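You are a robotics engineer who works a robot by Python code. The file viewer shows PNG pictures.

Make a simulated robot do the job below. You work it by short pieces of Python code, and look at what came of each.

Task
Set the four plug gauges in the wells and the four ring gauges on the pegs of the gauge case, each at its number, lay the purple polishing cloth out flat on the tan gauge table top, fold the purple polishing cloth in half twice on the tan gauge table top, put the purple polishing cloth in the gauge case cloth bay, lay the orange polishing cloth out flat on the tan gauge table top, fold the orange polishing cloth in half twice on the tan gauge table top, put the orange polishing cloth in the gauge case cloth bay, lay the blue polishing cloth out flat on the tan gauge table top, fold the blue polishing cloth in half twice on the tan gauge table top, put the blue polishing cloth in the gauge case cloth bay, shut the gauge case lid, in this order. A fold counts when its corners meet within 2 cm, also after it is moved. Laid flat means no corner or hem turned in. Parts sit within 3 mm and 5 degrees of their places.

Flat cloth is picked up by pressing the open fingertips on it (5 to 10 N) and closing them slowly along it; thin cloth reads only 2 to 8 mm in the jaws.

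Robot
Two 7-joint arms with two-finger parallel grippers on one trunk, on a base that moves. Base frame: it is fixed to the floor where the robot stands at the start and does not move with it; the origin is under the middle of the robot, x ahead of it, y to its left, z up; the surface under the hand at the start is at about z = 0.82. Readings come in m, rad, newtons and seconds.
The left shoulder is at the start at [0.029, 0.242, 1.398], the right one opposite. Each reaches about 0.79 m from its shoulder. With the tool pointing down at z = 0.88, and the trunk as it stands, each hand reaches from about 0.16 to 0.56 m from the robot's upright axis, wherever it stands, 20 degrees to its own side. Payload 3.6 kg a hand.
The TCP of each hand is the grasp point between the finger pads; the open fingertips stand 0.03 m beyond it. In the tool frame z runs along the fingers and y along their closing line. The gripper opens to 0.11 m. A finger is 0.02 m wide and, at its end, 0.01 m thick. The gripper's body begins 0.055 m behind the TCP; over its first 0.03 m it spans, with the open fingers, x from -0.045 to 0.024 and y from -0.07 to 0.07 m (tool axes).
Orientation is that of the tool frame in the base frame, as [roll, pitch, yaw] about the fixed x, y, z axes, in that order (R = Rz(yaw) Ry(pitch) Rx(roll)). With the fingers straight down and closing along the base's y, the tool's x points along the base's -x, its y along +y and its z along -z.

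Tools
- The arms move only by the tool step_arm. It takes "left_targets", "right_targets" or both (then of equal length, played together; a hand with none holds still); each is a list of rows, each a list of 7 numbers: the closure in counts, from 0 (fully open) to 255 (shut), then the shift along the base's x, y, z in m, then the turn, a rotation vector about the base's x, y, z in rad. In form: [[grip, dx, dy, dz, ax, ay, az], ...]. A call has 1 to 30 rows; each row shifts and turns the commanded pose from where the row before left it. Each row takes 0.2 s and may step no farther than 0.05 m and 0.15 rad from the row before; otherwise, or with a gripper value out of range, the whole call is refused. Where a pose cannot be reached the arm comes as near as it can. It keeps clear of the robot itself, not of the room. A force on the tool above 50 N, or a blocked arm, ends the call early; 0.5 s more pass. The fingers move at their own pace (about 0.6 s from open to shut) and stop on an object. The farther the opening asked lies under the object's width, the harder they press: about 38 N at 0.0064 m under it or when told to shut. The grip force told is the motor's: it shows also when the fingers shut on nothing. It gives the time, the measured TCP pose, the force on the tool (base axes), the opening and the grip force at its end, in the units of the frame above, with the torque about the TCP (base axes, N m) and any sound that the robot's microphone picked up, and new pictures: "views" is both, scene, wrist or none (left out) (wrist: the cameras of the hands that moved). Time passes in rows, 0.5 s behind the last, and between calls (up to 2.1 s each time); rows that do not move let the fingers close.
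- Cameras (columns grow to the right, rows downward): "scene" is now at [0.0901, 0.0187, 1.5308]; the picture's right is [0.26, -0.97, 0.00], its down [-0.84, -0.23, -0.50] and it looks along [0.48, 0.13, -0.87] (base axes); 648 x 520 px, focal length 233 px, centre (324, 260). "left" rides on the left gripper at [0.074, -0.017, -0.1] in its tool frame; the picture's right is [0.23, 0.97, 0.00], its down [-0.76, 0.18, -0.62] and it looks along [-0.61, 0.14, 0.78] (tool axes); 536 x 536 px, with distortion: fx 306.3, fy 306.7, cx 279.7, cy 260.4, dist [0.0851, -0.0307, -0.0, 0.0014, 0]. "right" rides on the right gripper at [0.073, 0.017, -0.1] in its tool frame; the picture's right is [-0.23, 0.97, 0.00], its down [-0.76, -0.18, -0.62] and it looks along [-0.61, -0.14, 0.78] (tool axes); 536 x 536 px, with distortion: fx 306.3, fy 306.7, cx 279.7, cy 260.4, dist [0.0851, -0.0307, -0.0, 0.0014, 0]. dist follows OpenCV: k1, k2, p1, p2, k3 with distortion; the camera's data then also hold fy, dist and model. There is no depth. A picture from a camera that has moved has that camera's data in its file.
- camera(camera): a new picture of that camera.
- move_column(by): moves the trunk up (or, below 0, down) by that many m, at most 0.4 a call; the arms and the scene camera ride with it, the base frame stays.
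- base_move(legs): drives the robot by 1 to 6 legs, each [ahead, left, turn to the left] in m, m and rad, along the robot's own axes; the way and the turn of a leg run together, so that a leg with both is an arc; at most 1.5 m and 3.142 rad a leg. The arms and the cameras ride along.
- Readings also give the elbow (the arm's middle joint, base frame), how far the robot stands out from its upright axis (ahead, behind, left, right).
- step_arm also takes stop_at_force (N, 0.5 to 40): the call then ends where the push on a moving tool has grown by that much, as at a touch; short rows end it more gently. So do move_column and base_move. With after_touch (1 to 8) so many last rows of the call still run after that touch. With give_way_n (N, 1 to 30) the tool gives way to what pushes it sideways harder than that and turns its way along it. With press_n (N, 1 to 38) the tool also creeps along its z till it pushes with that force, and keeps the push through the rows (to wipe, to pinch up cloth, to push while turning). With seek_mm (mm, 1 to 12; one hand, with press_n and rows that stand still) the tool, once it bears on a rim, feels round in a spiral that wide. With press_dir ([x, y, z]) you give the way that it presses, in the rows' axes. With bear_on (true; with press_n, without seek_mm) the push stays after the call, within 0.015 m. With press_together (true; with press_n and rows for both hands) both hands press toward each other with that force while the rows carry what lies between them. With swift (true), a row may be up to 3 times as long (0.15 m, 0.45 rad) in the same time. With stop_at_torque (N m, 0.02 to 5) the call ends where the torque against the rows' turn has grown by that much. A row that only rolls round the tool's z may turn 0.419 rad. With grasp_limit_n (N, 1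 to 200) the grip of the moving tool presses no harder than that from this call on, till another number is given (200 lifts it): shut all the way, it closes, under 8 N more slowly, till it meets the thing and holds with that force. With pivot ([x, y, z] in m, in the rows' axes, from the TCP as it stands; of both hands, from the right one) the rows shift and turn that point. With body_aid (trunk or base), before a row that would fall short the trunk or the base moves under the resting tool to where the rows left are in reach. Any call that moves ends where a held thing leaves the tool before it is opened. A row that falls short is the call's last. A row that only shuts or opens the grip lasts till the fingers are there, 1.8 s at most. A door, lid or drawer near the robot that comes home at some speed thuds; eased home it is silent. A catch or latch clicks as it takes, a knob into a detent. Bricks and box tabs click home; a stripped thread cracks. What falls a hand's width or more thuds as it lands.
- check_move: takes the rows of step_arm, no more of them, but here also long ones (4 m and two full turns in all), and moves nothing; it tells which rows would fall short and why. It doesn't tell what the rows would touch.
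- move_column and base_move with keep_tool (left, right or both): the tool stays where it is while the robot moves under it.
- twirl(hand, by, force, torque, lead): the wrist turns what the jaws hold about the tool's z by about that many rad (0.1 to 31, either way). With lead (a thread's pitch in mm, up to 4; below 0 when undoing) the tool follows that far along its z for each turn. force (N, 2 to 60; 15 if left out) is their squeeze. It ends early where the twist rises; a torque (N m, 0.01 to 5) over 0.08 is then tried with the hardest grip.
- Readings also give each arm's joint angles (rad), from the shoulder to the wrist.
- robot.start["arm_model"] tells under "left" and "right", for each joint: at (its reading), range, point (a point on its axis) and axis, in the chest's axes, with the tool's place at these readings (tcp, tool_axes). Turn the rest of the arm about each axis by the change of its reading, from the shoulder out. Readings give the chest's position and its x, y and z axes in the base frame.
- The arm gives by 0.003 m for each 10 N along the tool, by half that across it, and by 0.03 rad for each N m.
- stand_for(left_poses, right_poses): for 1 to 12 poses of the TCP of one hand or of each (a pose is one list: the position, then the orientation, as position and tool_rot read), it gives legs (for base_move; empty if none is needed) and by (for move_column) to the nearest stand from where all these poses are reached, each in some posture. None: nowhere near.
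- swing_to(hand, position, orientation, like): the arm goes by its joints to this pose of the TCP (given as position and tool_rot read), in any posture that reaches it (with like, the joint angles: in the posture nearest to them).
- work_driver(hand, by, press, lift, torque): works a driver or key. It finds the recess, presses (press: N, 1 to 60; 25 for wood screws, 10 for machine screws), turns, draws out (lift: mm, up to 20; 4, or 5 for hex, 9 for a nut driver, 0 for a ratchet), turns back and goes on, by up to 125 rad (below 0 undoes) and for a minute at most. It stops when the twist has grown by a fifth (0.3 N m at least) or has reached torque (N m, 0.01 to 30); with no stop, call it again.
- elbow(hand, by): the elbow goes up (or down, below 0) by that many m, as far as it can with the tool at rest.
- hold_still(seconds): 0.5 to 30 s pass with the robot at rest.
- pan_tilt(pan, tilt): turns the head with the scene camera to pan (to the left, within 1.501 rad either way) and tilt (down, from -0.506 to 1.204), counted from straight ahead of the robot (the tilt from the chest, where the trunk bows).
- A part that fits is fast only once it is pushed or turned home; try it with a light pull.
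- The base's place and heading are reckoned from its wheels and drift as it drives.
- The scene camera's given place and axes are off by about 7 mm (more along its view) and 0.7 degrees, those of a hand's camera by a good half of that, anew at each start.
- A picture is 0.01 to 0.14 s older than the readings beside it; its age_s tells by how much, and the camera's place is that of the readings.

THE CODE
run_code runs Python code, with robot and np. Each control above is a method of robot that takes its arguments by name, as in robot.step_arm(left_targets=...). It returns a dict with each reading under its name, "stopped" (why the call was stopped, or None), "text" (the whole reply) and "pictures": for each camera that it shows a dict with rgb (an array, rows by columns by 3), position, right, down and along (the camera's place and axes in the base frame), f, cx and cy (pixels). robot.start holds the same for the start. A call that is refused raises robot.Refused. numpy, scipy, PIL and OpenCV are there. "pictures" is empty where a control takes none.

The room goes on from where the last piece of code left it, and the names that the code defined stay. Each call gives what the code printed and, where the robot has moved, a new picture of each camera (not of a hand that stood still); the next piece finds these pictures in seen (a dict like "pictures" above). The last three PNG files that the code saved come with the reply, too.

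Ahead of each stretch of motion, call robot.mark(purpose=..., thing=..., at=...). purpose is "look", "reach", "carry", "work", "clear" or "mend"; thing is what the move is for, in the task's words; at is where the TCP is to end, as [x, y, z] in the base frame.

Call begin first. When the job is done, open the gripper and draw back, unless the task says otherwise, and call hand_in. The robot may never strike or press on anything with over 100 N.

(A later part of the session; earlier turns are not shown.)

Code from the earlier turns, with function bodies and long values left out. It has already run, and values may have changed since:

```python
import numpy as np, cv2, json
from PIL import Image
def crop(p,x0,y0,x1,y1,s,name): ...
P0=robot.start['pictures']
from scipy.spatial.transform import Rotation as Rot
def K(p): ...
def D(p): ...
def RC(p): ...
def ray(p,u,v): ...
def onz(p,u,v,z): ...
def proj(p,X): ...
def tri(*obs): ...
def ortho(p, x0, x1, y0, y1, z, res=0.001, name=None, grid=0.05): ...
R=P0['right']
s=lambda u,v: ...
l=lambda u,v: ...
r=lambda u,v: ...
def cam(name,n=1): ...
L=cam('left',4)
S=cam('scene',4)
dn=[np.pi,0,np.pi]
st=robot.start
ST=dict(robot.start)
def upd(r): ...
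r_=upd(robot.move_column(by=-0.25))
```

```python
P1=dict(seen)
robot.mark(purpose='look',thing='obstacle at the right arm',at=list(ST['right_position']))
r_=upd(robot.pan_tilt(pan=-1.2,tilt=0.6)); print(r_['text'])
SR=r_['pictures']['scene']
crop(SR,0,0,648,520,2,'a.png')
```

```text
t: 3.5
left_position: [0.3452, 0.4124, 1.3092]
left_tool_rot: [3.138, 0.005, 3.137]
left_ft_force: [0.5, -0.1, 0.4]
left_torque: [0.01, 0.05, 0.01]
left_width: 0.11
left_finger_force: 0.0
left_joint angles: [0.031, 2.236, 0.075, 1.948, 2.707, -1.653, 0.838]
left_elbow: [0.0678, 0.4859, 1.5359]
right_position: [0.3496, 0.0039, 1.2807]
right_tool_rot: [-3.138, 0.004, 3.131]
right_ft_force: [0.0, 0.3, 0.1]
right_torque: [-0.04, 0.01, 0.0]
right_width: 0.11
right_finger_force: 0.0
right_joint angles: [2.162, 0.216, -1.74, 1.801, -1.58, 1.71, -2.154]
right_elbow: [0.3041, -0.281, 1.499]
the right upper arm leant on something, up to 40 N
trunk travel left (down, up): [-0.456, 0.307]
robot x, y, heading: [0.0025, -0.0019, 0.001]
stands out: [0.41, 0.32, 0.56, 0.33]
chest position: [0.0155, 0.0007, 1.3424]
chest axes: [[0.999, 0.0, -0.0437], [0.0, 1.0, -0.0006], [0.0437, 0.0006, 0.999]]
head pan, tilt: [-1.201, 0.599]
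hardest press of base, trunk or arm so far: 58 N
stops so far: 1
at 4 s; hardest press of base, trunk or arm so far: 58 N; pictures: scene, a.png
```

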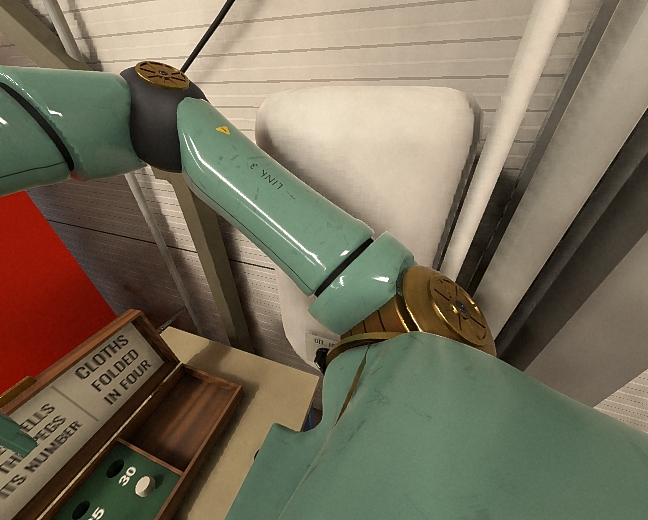

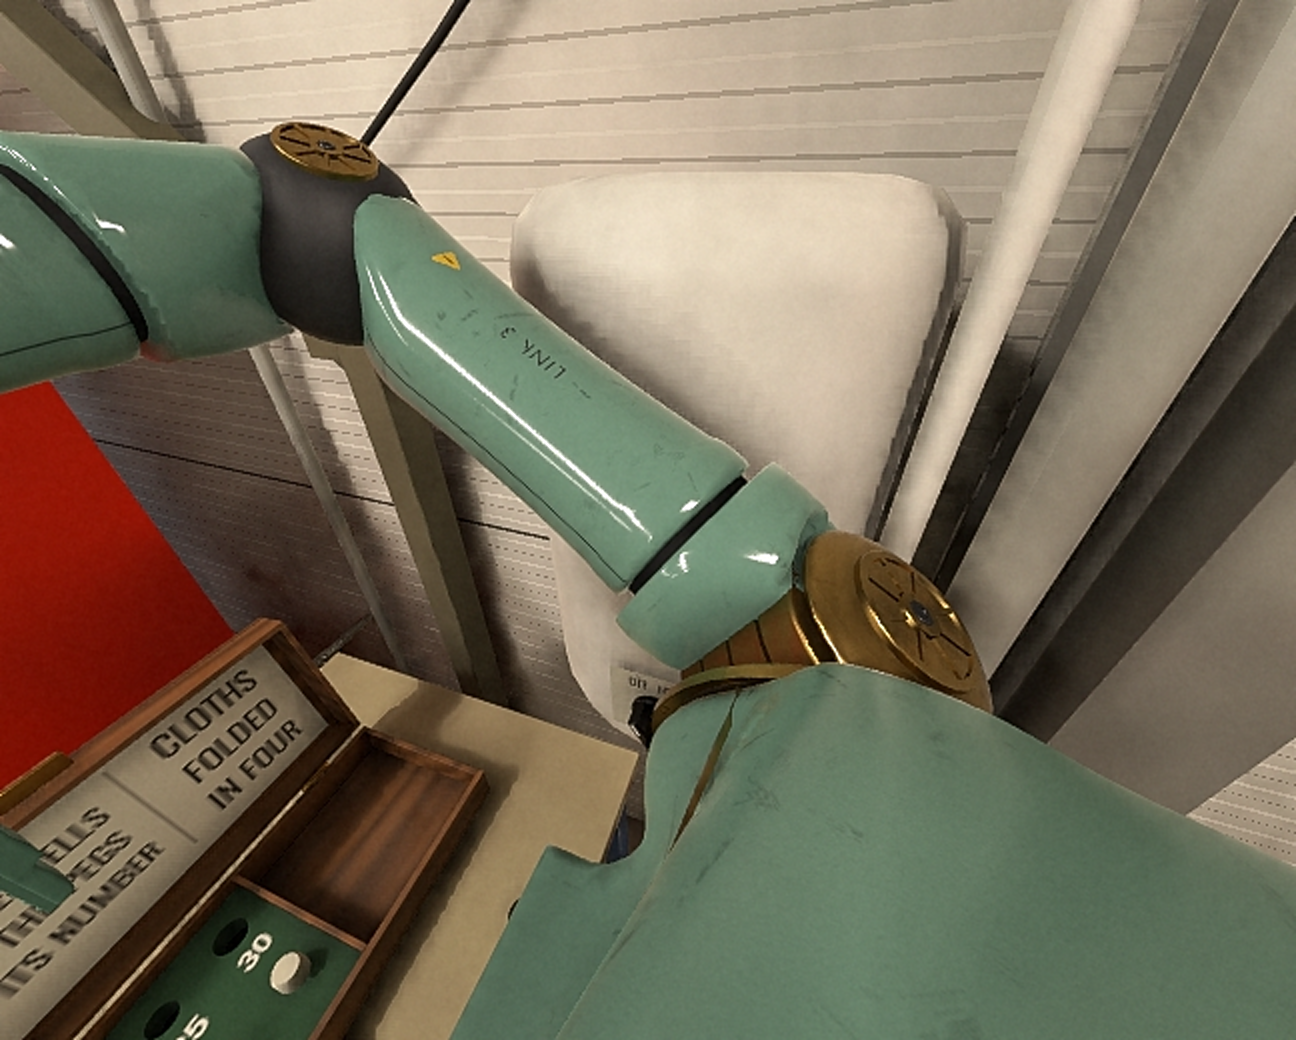

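```python
S0=P0['scene'];S1=P1['scene']
crop(S0,500,320,648,470,6,'a.png');crop(S1,500,320,648,470,6,'b.png');crop(SR,270,290,370,400,8,'c.png')
print({k:v for k,v in SR.items() if k!='rgb'})
print({k:v for k,v in S1.items() if k!='rgb'})
print('knob',tri((S0,555,412),(S1,596,428)))
print('label corner',tri((S0,535,389),(S1,566,395),(SR,305,332)))
```

```text
{'position': array([ 0.0643, -0.0878,  1.5123]), 'right': array([-0.9322, -0.3621, -0.0002]), 'down': array([-0.2037,  0.5251, -0.8263]), 'along': array([ 0.2993, -0.7702, -0.5632]), 'f': 233.3, 'cx': 324.0, 'cy': 260.0, 'age_s': 0.093}
{'position': array([0.0985, 0.0193, 1.4747]), 'right': array([ 0.2606, -0.9655,  0.0007]), 'down': array([-0.8353, -0.2258, -0.5013]), 'along': array([ 0.4841,  0.1301, -0.8653]), 'f': 233.3, 'cx': 324.0, 'cy': 260.0, 'age_s': 0.105}
knob (array([ 0.1539, -0.3086,  1.1287]), [0.0027, 0.0027])
label corner (array([ 0.2061, -0.3571,  1.0679]), [0.0214, 0.0199, 0.0413])
at 4 s; hardest press of base, trunk or arm so far: 58 N; pictures: a.png, b.png, c.png
```

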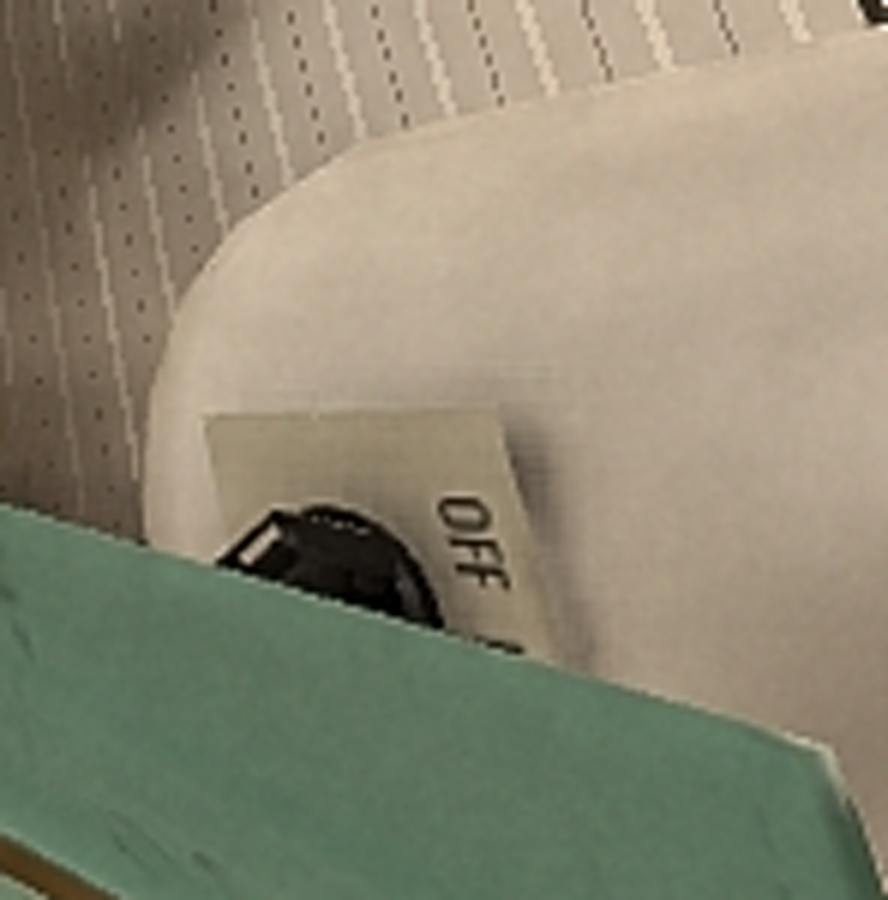

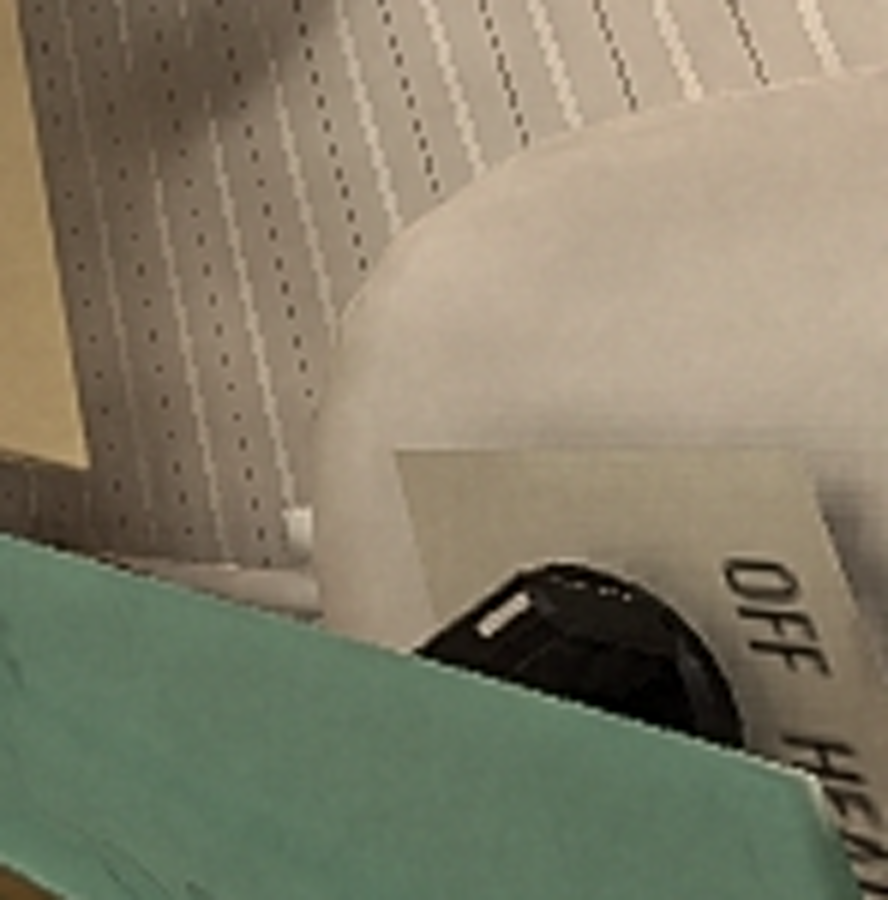

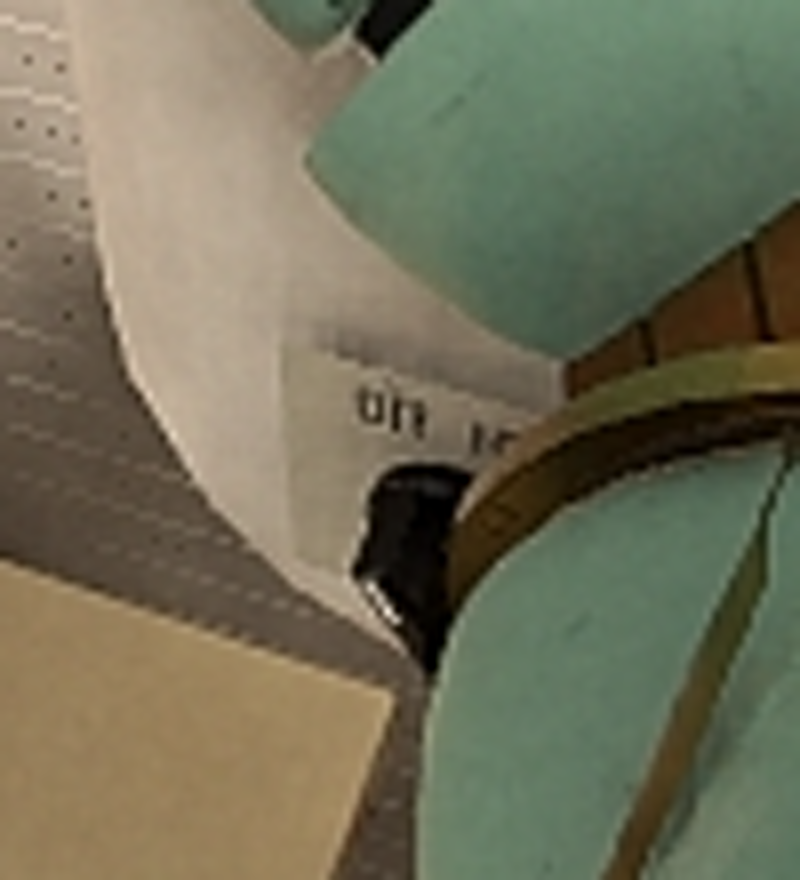

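```python
robot.mark(purpose='mend',thing='right arm off the wall heater',at=list(np.array(ST['right_position'])+[0,0.12,0]))
r_=upd(robot.base_move(legs=[[0,0.12,0]])); print(r_['text'])
SR2=r_['pictures']['scene']
crop(SR2,0,0,648,520,2,'a.png')
robot.mark(purpose='look',thing='free floor to the left',at=list(ST['left_position']))
r_=upd(robot.pan_tilt(pan=1.2,tilt=0.9))
SL=r_['pictures']['scene']
crop(SL,0,0,648,520,2,'b.png')
```

```text
t: 5.4
left_position: [0.346, 0.4138, 1.3094]
left_tool_rot: [3.138, 0.005, 3.137]
left_ft_force: [0.2, 0.1, 0.3]
left_torque: [-0.03, 0.01, -0.01]
left_width: 0.11
left_finger_force: 0.0
left_joint angles: [0.031, 2.236, 0.075, 1.948, 2.709, -1.653, 0.838]
left_elbow: [0.0671, 0.4881, 1.5361]
right_position: [0.3506, 0.0059, 1.2809]
right_tool_rot: [-3.14, 0.002, 3.131]
right_ft_force: [0.0, 0.3, 0.0]
right_torque: [-0.04, 0.02, -0.01]
right_width: 0.11
right_finger_force: 0.2
right_joint angles: [2.162, 0.216, -1.738, 1.801, -1.58, 1.71, -2.154]
right_elbow: [0.3041, -0.2778, 1.4989]
the right upper arm leant on something, up to 40 N
trunk travel left (down, up): [-0.456, 0.307]
robot x, y, heading: [-0.0019, 0.0031, 0.004]
stands out: [0.41, 0.32, 0.56, 0.34]
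chest position: [0.0164, 0.0024, 1.3422]
chest axes: [[0.999, 0.0, -0.0445], [0.0, 1.0, -0.0001], [0.0445, 0.0001, 0.999]]
head pan, tilt: [-1.201, 0.599]
hardest press of base, trunk or arm so far: 58 N
stops so far: 2
stopped in leg 1: the robot was blocked (no touch is felt); the commanded pose is now the measured one
at 8 s; hardest press of base, trunk or arm so far: 58 N; pictures: scene, a.png, b.png
```

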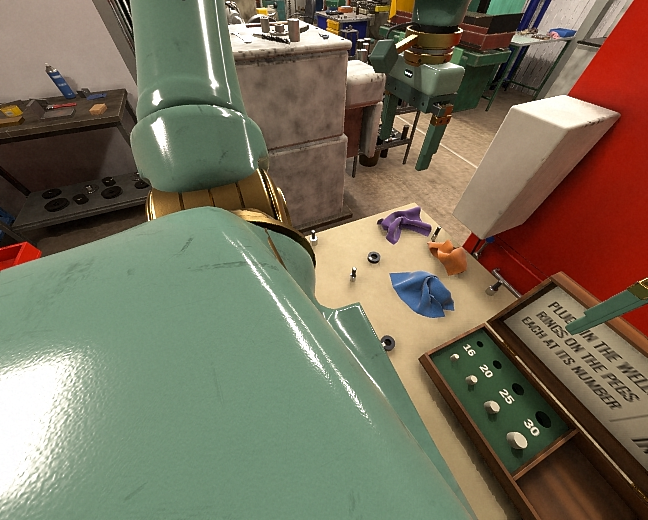

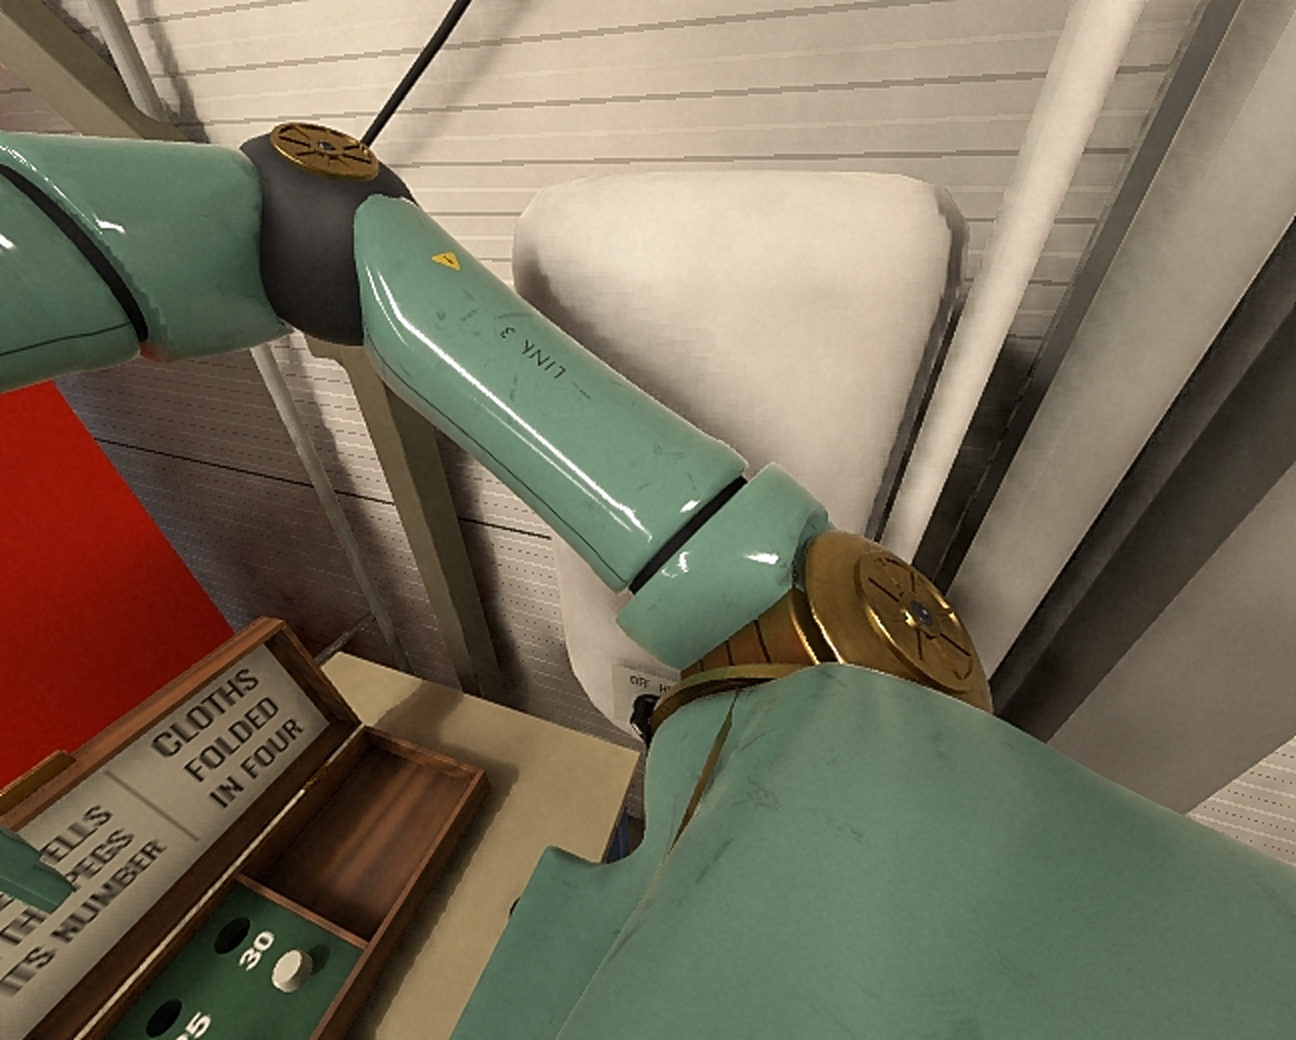

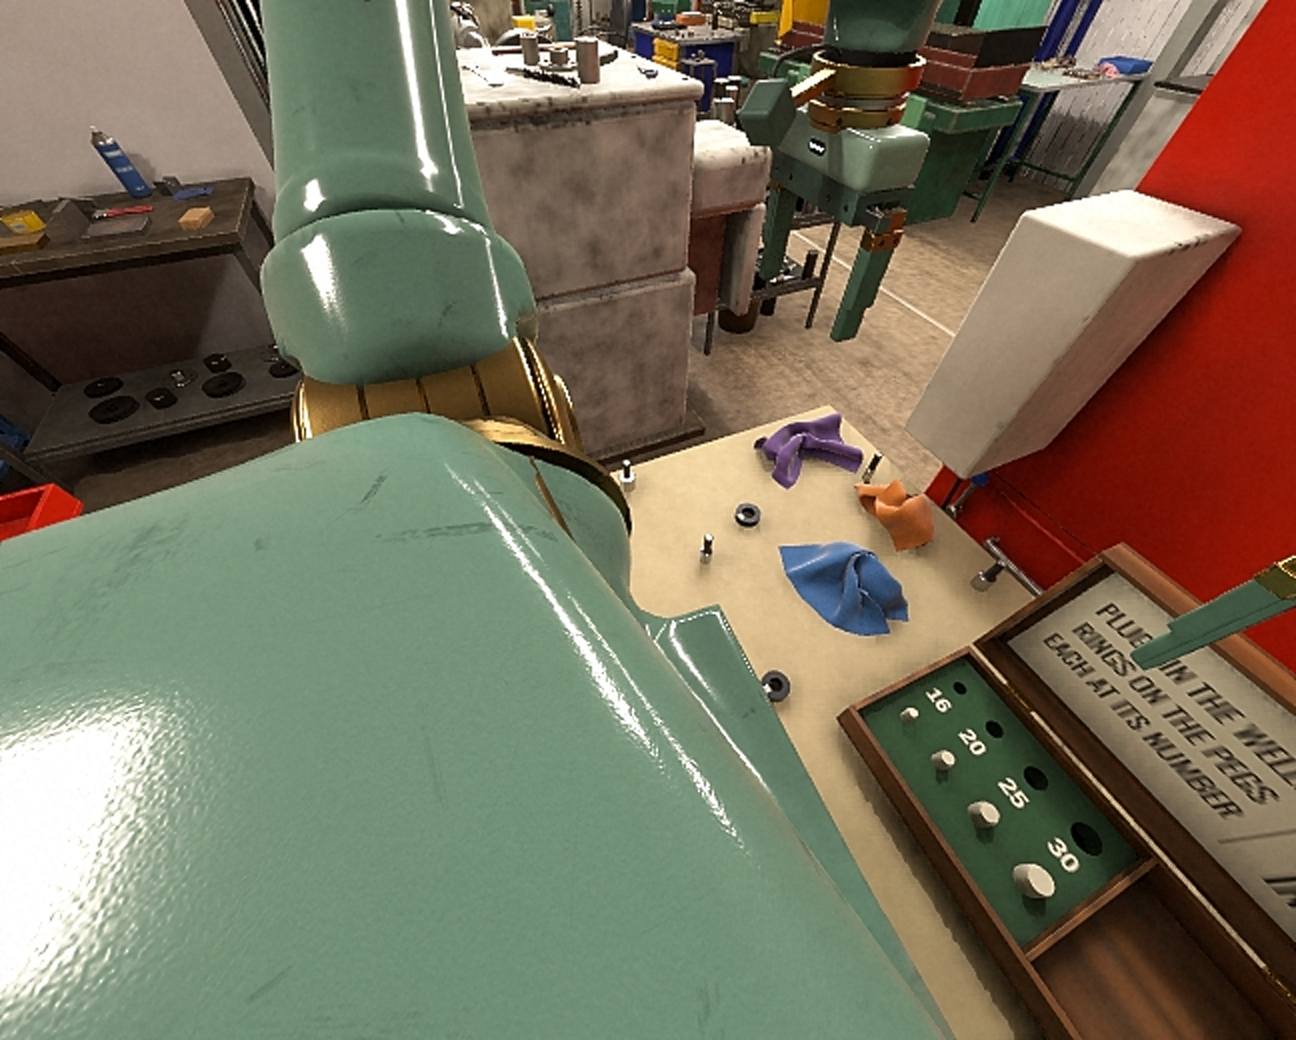

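```python
print(r_['text'])
```

```text
t: 8.0
left_position: [0.3461, 0.414, 1.3091]
left_tool_rot: [3.138, 0.005, 3.137]
left_ft_force: [0.3, -0.1, 0.0]
left_torque: [0.0, 0.03, -0.01]
left_width: 0.11
left_finger_force: 0.1
left_joint angles: [0.031, 2.236, 0.075, 1.948, 2.707, -1.653, 0.838]
left_elbow: [0.0682, 0.488, 1.5361]
right_position: [0.3507, 0.006, 1.2807]
right_tool_rot: [-3.14, 0.002, 3.131]
right_ft_force: [0.0, 0.0, 0.0]
right_torque: [-0.01, 0.01, -0.01]
right_width: 0.11
right_finger_force: 0.1
right_joint angles: [2.162, 0.216, -1.738, 1.801, -1.58, 1.71, -2.154]
right_elbow: [0.3041, -0.2778, 1.4989]
trunk travel left (down, up): [-0.456, 0.307]
robot x, y, heading: [-0.0019, 0.0032, 0.004]
stands out: [0.41, 0.32, 0.56, 0.34]
chest position: [0.0165, 0.0025, 1.3422]
chest axes: [[0.999, 0.0, -0.0446], [0.0, 1.0, -0.0002], [0.0446, 0.0002, 0.999]]
head pan, tilt: [1.199, 0.902]
hardest press of base, trunk or arm so far: 58 N
stops so far: 2
at 8 s; hardest press of base, trunk or arm so far: 58 N; pictures: none, as the robot has not moved
```

```python
for z in (0,0.4,0.8): print('bin',onz(SL,40,252,z), 'machine',onz(SL,345,215,z))
robot.mark(purpose='mend',thing='right arm away from the wall heater',at=list(np.array(ST['right_position'])+[0,0.12,0]))
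r_=upd(robot.base_move(legs=[[0,0.12,0]])); print(r_['text'])
SL2=r_['pictures']['scene']
```

```text
bin [-1.6907  2.1095  0.    ] machine [0.8717 1.6081 0.    ]
bin [-1.2191  1.5622  0.4   ] machine [0.6531 1.1959 0.4   ]
bin [-0.7476  1.015   0.8   ] machine [0.4346 0.7836 0.8   ]
t: 10.0
left_position: [0.3481, 0.5285, 1.3097]
left_tool_rot: [3.138, 0.005, 3.133]
left_ft_force: [0.3, -0.2, -0.1]
left_torque: [0.02, 0.03, 0.0]
left_width: 0.11
left_finger_force: 0.0
left_joint angles: [0.031, 2.236, 0.075, 1.948, 2.709, -1.653, 0.838]
left_elbow: [0.07, 0.6041, 1.5361]
right_position: [0.3508, 0.1202, 1.2809]
right_tool_rot: [-3.14, 0.001, 3.128]
right_ft_force: [-0.1, 0.1, 0.0]
right_torque: [-0.03, 0.0, 0.0]
right_width: 0.11
right_finger_force: 0.1
right_joint angles: [2.162, 0.216, -1.738, 1.799, -1.58, 1.712, -2.155]
right_elbow: [0.3031, -0.1629, 1.499]
trunk travel left (down, up): [-0.456, 0.307]
robot x, y, heading: [-0.0011, 0.1199, -0.003]
stands out: [0.41, 0.32, 0.56, 0.34]
chest position: [0.0164, 0.1182, 1.3426]
chest axes: [[0.999, -0.0039, -0.0446], [0.0039, 1.0, 0.0004], [0.0446, -0.0006, 0.999]]
head pan, tilt: [1.199, 0.902]
hardest press of base, trunk or arm so far: 58 N
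stops so far: 2
at 10 s; hardest press of base, trunk or arm so far: 58 N; pictures: scene, right, left
```

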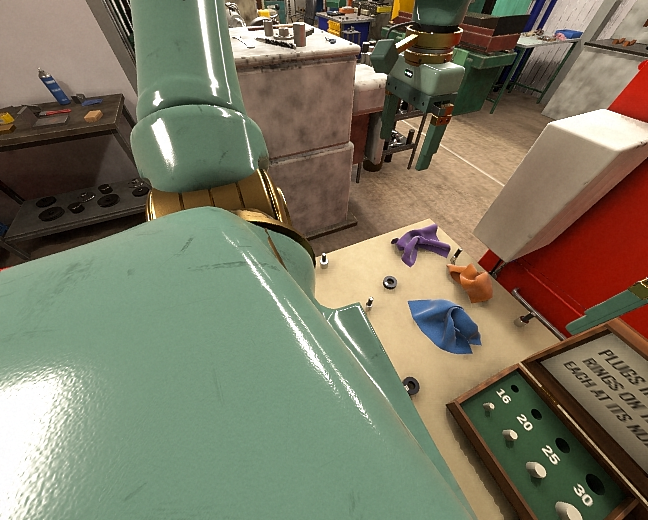

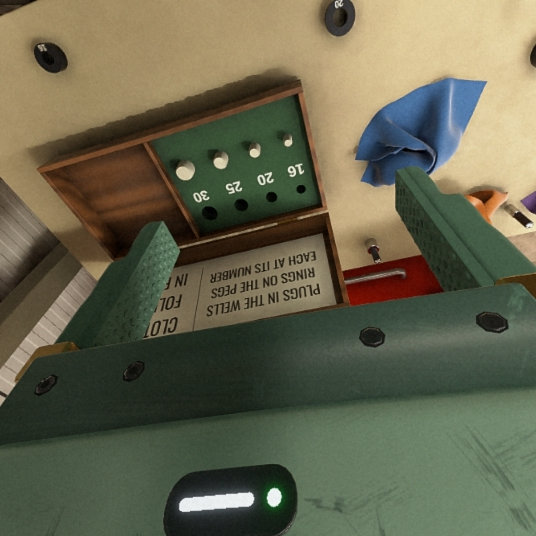

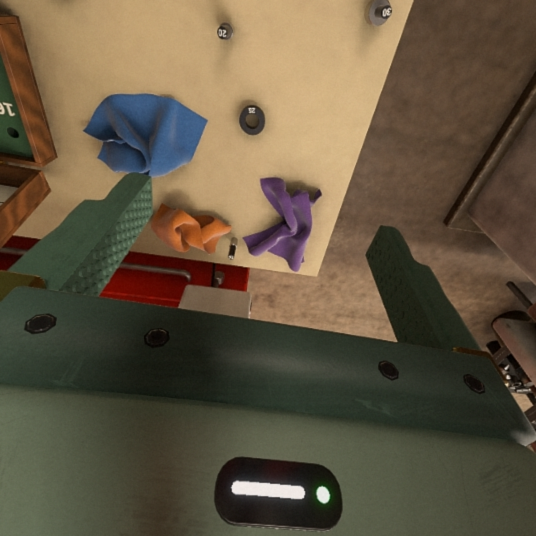

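```python
P2=dict(seen)
print('chest corner',tri((S1,145.5,305),(SL,359.5,303)))
print('box corners',tri((SL,452,215),(SL2,475,232),(S0,243,167)), tri((SL,484,238),(SL2,511,262),(S0,279,174)),tri((SL,512,106),(SL2,552,122),(S0,206,55)))
def Rm(h): return Rot.from_euler('xyz',ST[h+'_tool_rot'])
def Rdown(yaw=0,tilt=0):
    # fingers down, camera toward the robot; yaw about z; tilt>0 swings the fingertips away from the camera side
    return Rot.from_euler('z',yaw)*Rot.from_euler('y',-tilt)*Rot.from_euler('xyz',[np.pi,0,np.pi])
def chk(h,p,Rt):
    d=np.array(p)-ST[h+'_position'];rv=(Rt*Rm(h).inv()).as_rotvec()
    return robot.check_move(**{h+'_targets':[[0,*d,*rv]]})['text']
for X in (.5,.55,.6,.63,.66,.69,.72,.75,.78):
    print(X,chk('left',[X,.36,.89],Rdown())[25:230])
```

```text
chest corner (array([0.117, 0.147, 1.325]), [0.0009, 0.0009])
box corners (array([0.7934, 0.5571, 0.8788]), [0.0082, 0.003, 0.0056]) (array([0.801 , 0.4048, 0.8803]), [0.0032, 0.0016, 0.0035]) (array([0.8259, 0.5763, 1.2401]), [0.0054, 0.0021, 0.0035])
0.5 t: row 1 (row 1: joint 1, 2 at its end (1 is at the shoulder); short by 0.135 m and 0.0 rad; another posture of the arm reaches the last pose; with body_aid the robot looks for a place from which the rows 
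0.55 t: row 1 (row 1: joint 1, 2 at its end (1 is at the shoulder); short by 0.162 m and 0.0 rad; another posture of the arm reaches the last pose; with body_aid the robot looks for a place from which the rows 
0.6 t: row 1 (row 1: joint 1, 2 at its end (1 is at the shoulder); short by 0.193 m and 0.0 rad; the last pose is in reach with the trunk moved by -0.15 m; with body_aid the robot looks for a place from which 
0.63 t: row 1 (row 1: joint 1, 2 at its end (1 is at the shoulder); short by 0.213 m and 0.0 rad; the last pose is in reach with the trunk moved by -0.2 m; with body_aid the robot looks for a place from which t
0.66 t: row 1 (row 1: joint 1, 2 at its end (1 is at the shoulder); short by 0.234 m and 0.0 rad; the last pose is in reach with the trunk moved by -0.25 m; with body_aid the robot looks for a place from which 
0.69 t: row 1 (row 1: joint 1, 2 at its end (1 is at the shoulder); short by 0.256 m and 0.0 rad; the last pose is in reach with the trunk moved by -0.2 m; with body_aid the robot looks for a place from which t
0.72 t: row 1 (row 1: joint 1, 2 at its end (1 is at the shoulder); short by 0.278 m and 0.0 rad; the last pose is in reach with the trunk moved by -0.3 m; with body_aid the robot looks for a place from which t
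0.75 t: row 1 (row 1: joint 1, 2 at its end (1 is at the shoulder); short by 0.302 m and 0.0 rad; the last pose is in reach with the trunk moved by -0.35 m; with body_aid the robot looks for a place from which 
0.78 t: row 1 (row 1: joint 1, 2 at its end (1 is at the shoulder); short by 0.326 m and 0.0 rad; no clear posture reaches the last pose from here; it does with the base 0.1 m ahead and 0.0 to the left and the
at 10 s; hardest press of base, trunk or arm so far: 58 N; pictures: scene
```

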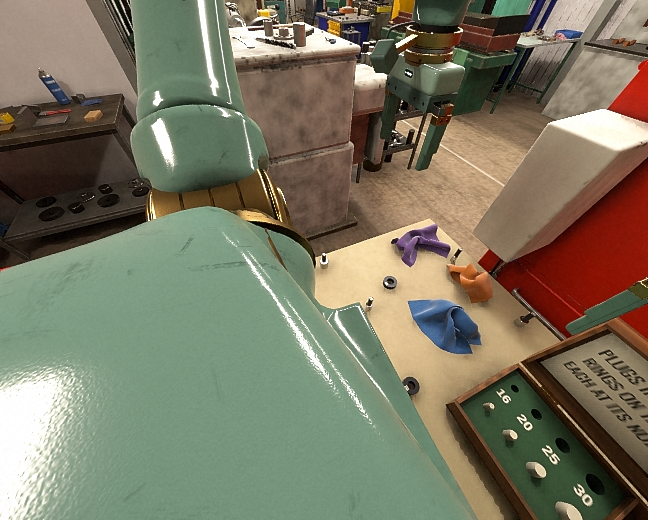

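```python
from scipy.optimize import least_squares
AM=robot.start['arm_model']
def chest():
    return np.array(ST['chest position']),np.array(ST['chest axes']).T
def fk(h,q,ch=None):
    m=AM[h];Rr=np.eye(3);t=np.zeros(3);pts=[]
    for i in range(7):
        a=np.array(m['axis'][i]);a=a/np.linalg.norm(a);p=np.array(m['point'][i])
        pts.append(Rr@p+t)
        Ri=Rot.from_rotvec(a*(q[i]-m['at'][i])).as_matrix()
        t=Rr@(p-Ri@p)+t;Rr=Rr@Ri
    c,A=ch if ch is not None else chest()
    return c+A@(Rr@np.array(m['tcp'])+t),A@Rr@np.array(m['tool_axes']).T,np.array([c+A@p for p in pts])
for h in('left','right'):
    p,Rr,pts=fk(h,ST[h+'_joint angles']);print(p,ST[h+'_position'],Rot.from_matrix(Rr).as_euler('xyz'),pts[3],ST[h+'_elbow'])
def ik(h,p,Rt,q0,ch=None,w=0.02,qref=None):
    rg=np.array(AM[h]['range']);qref=np.array(q0 if qref is None else qref)
    def f(q):
        a,B,_=fk(h,q,ch)
        return np.r_[(a-p)*10,(Rot.from_matrix(B)*Rt.inv()).as_rotvec()*3,w*(q-qref)]
    s_=least_squares(f,np.clip(q0,rg[:,0]+.02,rg[:,1]-.02),bounds=(rg[:,0]+.01,rg[:,1]-.01))
    return s_.x,np.linalg.norm(f(s_.x)[:6])/10
def chguess(z,pitch,y=0.118):
    return np.array([0.37*np.sin(pitch),y,z]),Rot.from_euler('y',pitch).as_matrix()
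ch=chguess(1.12,0.22)
rng=np.random.default_rng(0)
for h,p in(('left',[.32,.445,.98]),('right',[.3,-.15,.98])):
    for q0 in([.8,.7,-.8,1.5,-1.5,1.5,-1.5],[.8,.7,-.8,1.5,1.5,-1.5,0],[.8,.7,-.8,1.5,1.5,-1.5,1.5],[.8,.7,-.8,1.5,-1.5,1.5,1.5],[.3,1.3,-.3,1.8,0,1.5,0],[.3,1.3,-.3,1.8,0,-1.5,0]):
        q,e=ik(h,np.array(p),Rdown(),np.array(q0),ch);print(h,q.round(2),round(e,4),fk(h,q,ch)[2][3])
```

```text
[0.3473 0.528  1.3101] [0.3481, 0.5285, 1.3097] [3.1388 0.005  3.1321] [0.0695 0.6035 1.5361] [0.07, 0.6041, 1.5361]
[0.3503 0.1203 1.2816] [0.3508, 0.1202, 1.2809] [-3.1403  0.0017  3.1271] [ 0.3029 -0.1638  1.4994] [0.3031, -0.1629, 1.499]
left [ 1.19  1.49 -0.71  2.5  -2.16  2.2  -2.91] 0.0021 [0.1481 0.669  1.1101]
left [ 1.23  1.5  -0.75  2.5   2.53 -2.19  1.78] 0.0021 [0.1476 0.6691 1.1115]
left [ 1.16  1.49 -0.67  2.5   2.54 -2.21  1.79] 0.0021 [0.1484 0.6689 1.1089]
left [ 0.68  1.25 -0.09  2.5  -2.63  2.77  2.99] 0.0021 [0.1715 0.6544 1.038 ]
left [ 0.26  2.56 -0.35  2.39 -0.91  0.92  2.99] 0.0551 [0.1173 0.5403 1.3713]
left [ 0.25  2.15 -0.04  2.5   2.32 -1.31  1.19] 0.0021 [0.1235 0.6203 1.288 ]
right [ 1.5   1.23 -0.98  2.5  -2.18  2.34 -2.72] 0.0305 [ 0.2258 -0.4102  1.0954]
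right [ 1.69  1.26 -1.19  2.5   2.62 -2.22  2.05] 0.0305 [ 0.2203 -0.4132  1.1147]
right [ 1.54  1.24 -1.03  2.5   2.67 -2.31  2.12] 0.0305 [ 0.2244 -0.4111  1.1   ]
right [ 0.87  1.13 -0.3   2.5  -2.7   2.85  2.99] 0.0437 [ 0.207  -0.4029  1.0217]
right [ 0.06  2.56  0.13  2.5   2.52 -0.94  1.02] 0.0304 [ 0.1706 -0.2936  1.3697]
right [ 1.6   1.25 -1.09  2.5   2.65 -2.27  2.09] 0.0305 [ 0.2226 -0.4121  1.1061]
at 10 s; hardest press of base, trunk or arm so far: 58 N; pictures: none, as the robot has not moved
```

```python
def show(r,keys=None):
    skip=('joint angles','trunk travel','chest axes','head pan','stands out','stops so far','hardest press') if keys is None else ()
    print('\n'.join(x for x in r['text'].split('\n') if not any(k in x for k in skip)))
robot.mark(purpose='reach',thing='plug gauge 20',at=[0.348,0.528,1.18])
r_=upd(robot.move_column(by=-0.13,keep_tool='right')); print(r_['text'])
r_=upd(robot.pan_tilt(pan=0.15,tilt=0.85))
```

```text
t: 12.4
left_position: [0.3488, 0.5293, 1.1802]
left_tool_rot: [3.138, 0.005, 3.133]
left_ft_force: [0.3, 0.3, 0.4]
left_torque: [-0.04, 0.04, 0.0]
left_width: 0.11
left_finger_force: 0.0
left_joint angles: [0.248, 2.349, -0.103, 2.04, 2.749, -1.536, 0.717]
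left_elbow: [0.069, 0.5839, 1.43]
right_position: [0.3512, 0.1216, 1.2816]
right_tool_rot: [-3.142, 0.0, 3.129]
right_ft_force: [-0.2, 0.2, -0.1]
right_torque: [-0.03, -0.02, -0.01]
right_width: 0.11
right_finger_force: 0.0
right_joint angles: [2.48, 0.201, -1.621, 1.611, -1.475, 2.023, -2.386]
right_elbow: [0.286, -0.1579, 1.43]
trunk travel left (down, up): [-0.326, 0.437]
robot x, y, heading: [-0.0011, 0.1199, -0.003]
stands out: [0.41, 0.32, 0.54, 0.33]
chest position: [0.0458, 0.1188, 1.2129]
chest axes: [[0.9921, -0.0039, -0.1255], [0.0039, 1.0, -0.0003], [0.1255, -0.0002, 0.9921]]
head pan, tilt: [1.199, 0.902]
hardest press of base, trunk or arm so far: 58 N
stops so far: 2
at 14 s; hardest press of base, trunk or arm so far: 58 N; pictures: scene, left
```

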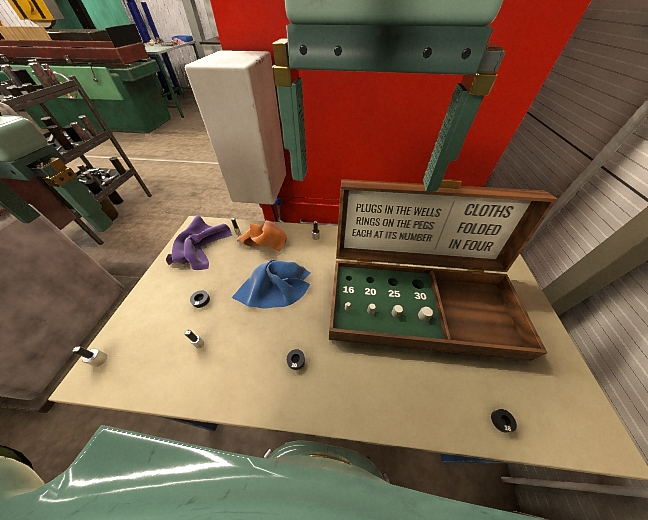

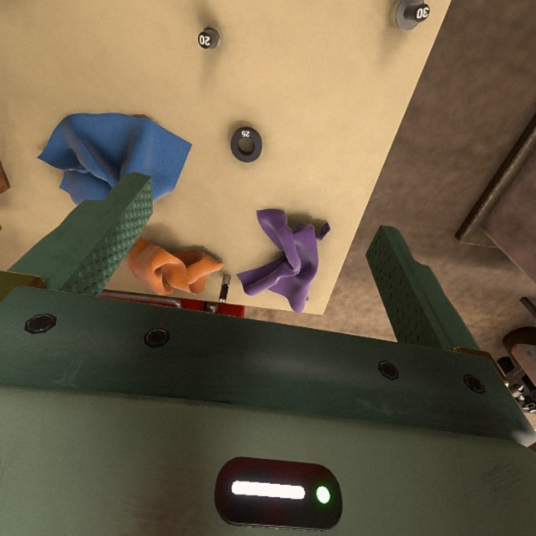

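```python
S3=cam('scene',3);L3=cam('left',3)
crop(S3,130,380,530,520,4,'a.png')
crop(S3,40,190,340,400,5,'b.png')
crop(L3,170,0,450,180,5,'c.png')
print({k:v for k,v in S3.items() if k!='rgb'})
for z in (0,.4,.7,.82): print(z,onz(S3,205,425,z),onz(S3,465,458,z),onz(S3,330,441,z),onz(S3,330,436,z))
```

```text
{'position': array([0.1512, 0.131 , 1.3587]), 'right': array([ 0.147 , -0.9891,  0.0001]), 'down': array([-0.7442, -0.1106, -0.6587]), 'along': array([ 0.6515,  0.0967, -0.7524]), 'f': 233.3, 'cx': 324.0, 'cy': 260.0, 'age_s': 0.111}
0 [0.2072 0.7143 0.    ] [ 0.2639 -0.4854  0.    ] [0.235  0.1154 0.    ] [0.2533 0.1178 0.    ]
0.4 [0.1907 0.5426 0.4   ] [ 0.2307 -0.304   0.4   ] [0.2103 0.12   0.4   ] [0.2232 0.1217 0.4   ]
0.7 [0.1784 0.4138 0.7   ] [ 0.2058 -0.1679  0.7   ] [0.1918 0.1234 0.7   ] [0.2007 0.1246 0.7   ]
0.82 [0.1734 0.3623 0.82  ] [ 0.1959 -0.1134  0.82  ] [0.1844 0.1248 0.82  ] [0.1917 0.1258 0.82  ]
at 14 s; hardest press of base, trunk or arm so far: 58 N; pictures: a.png, b.png, c.png
```

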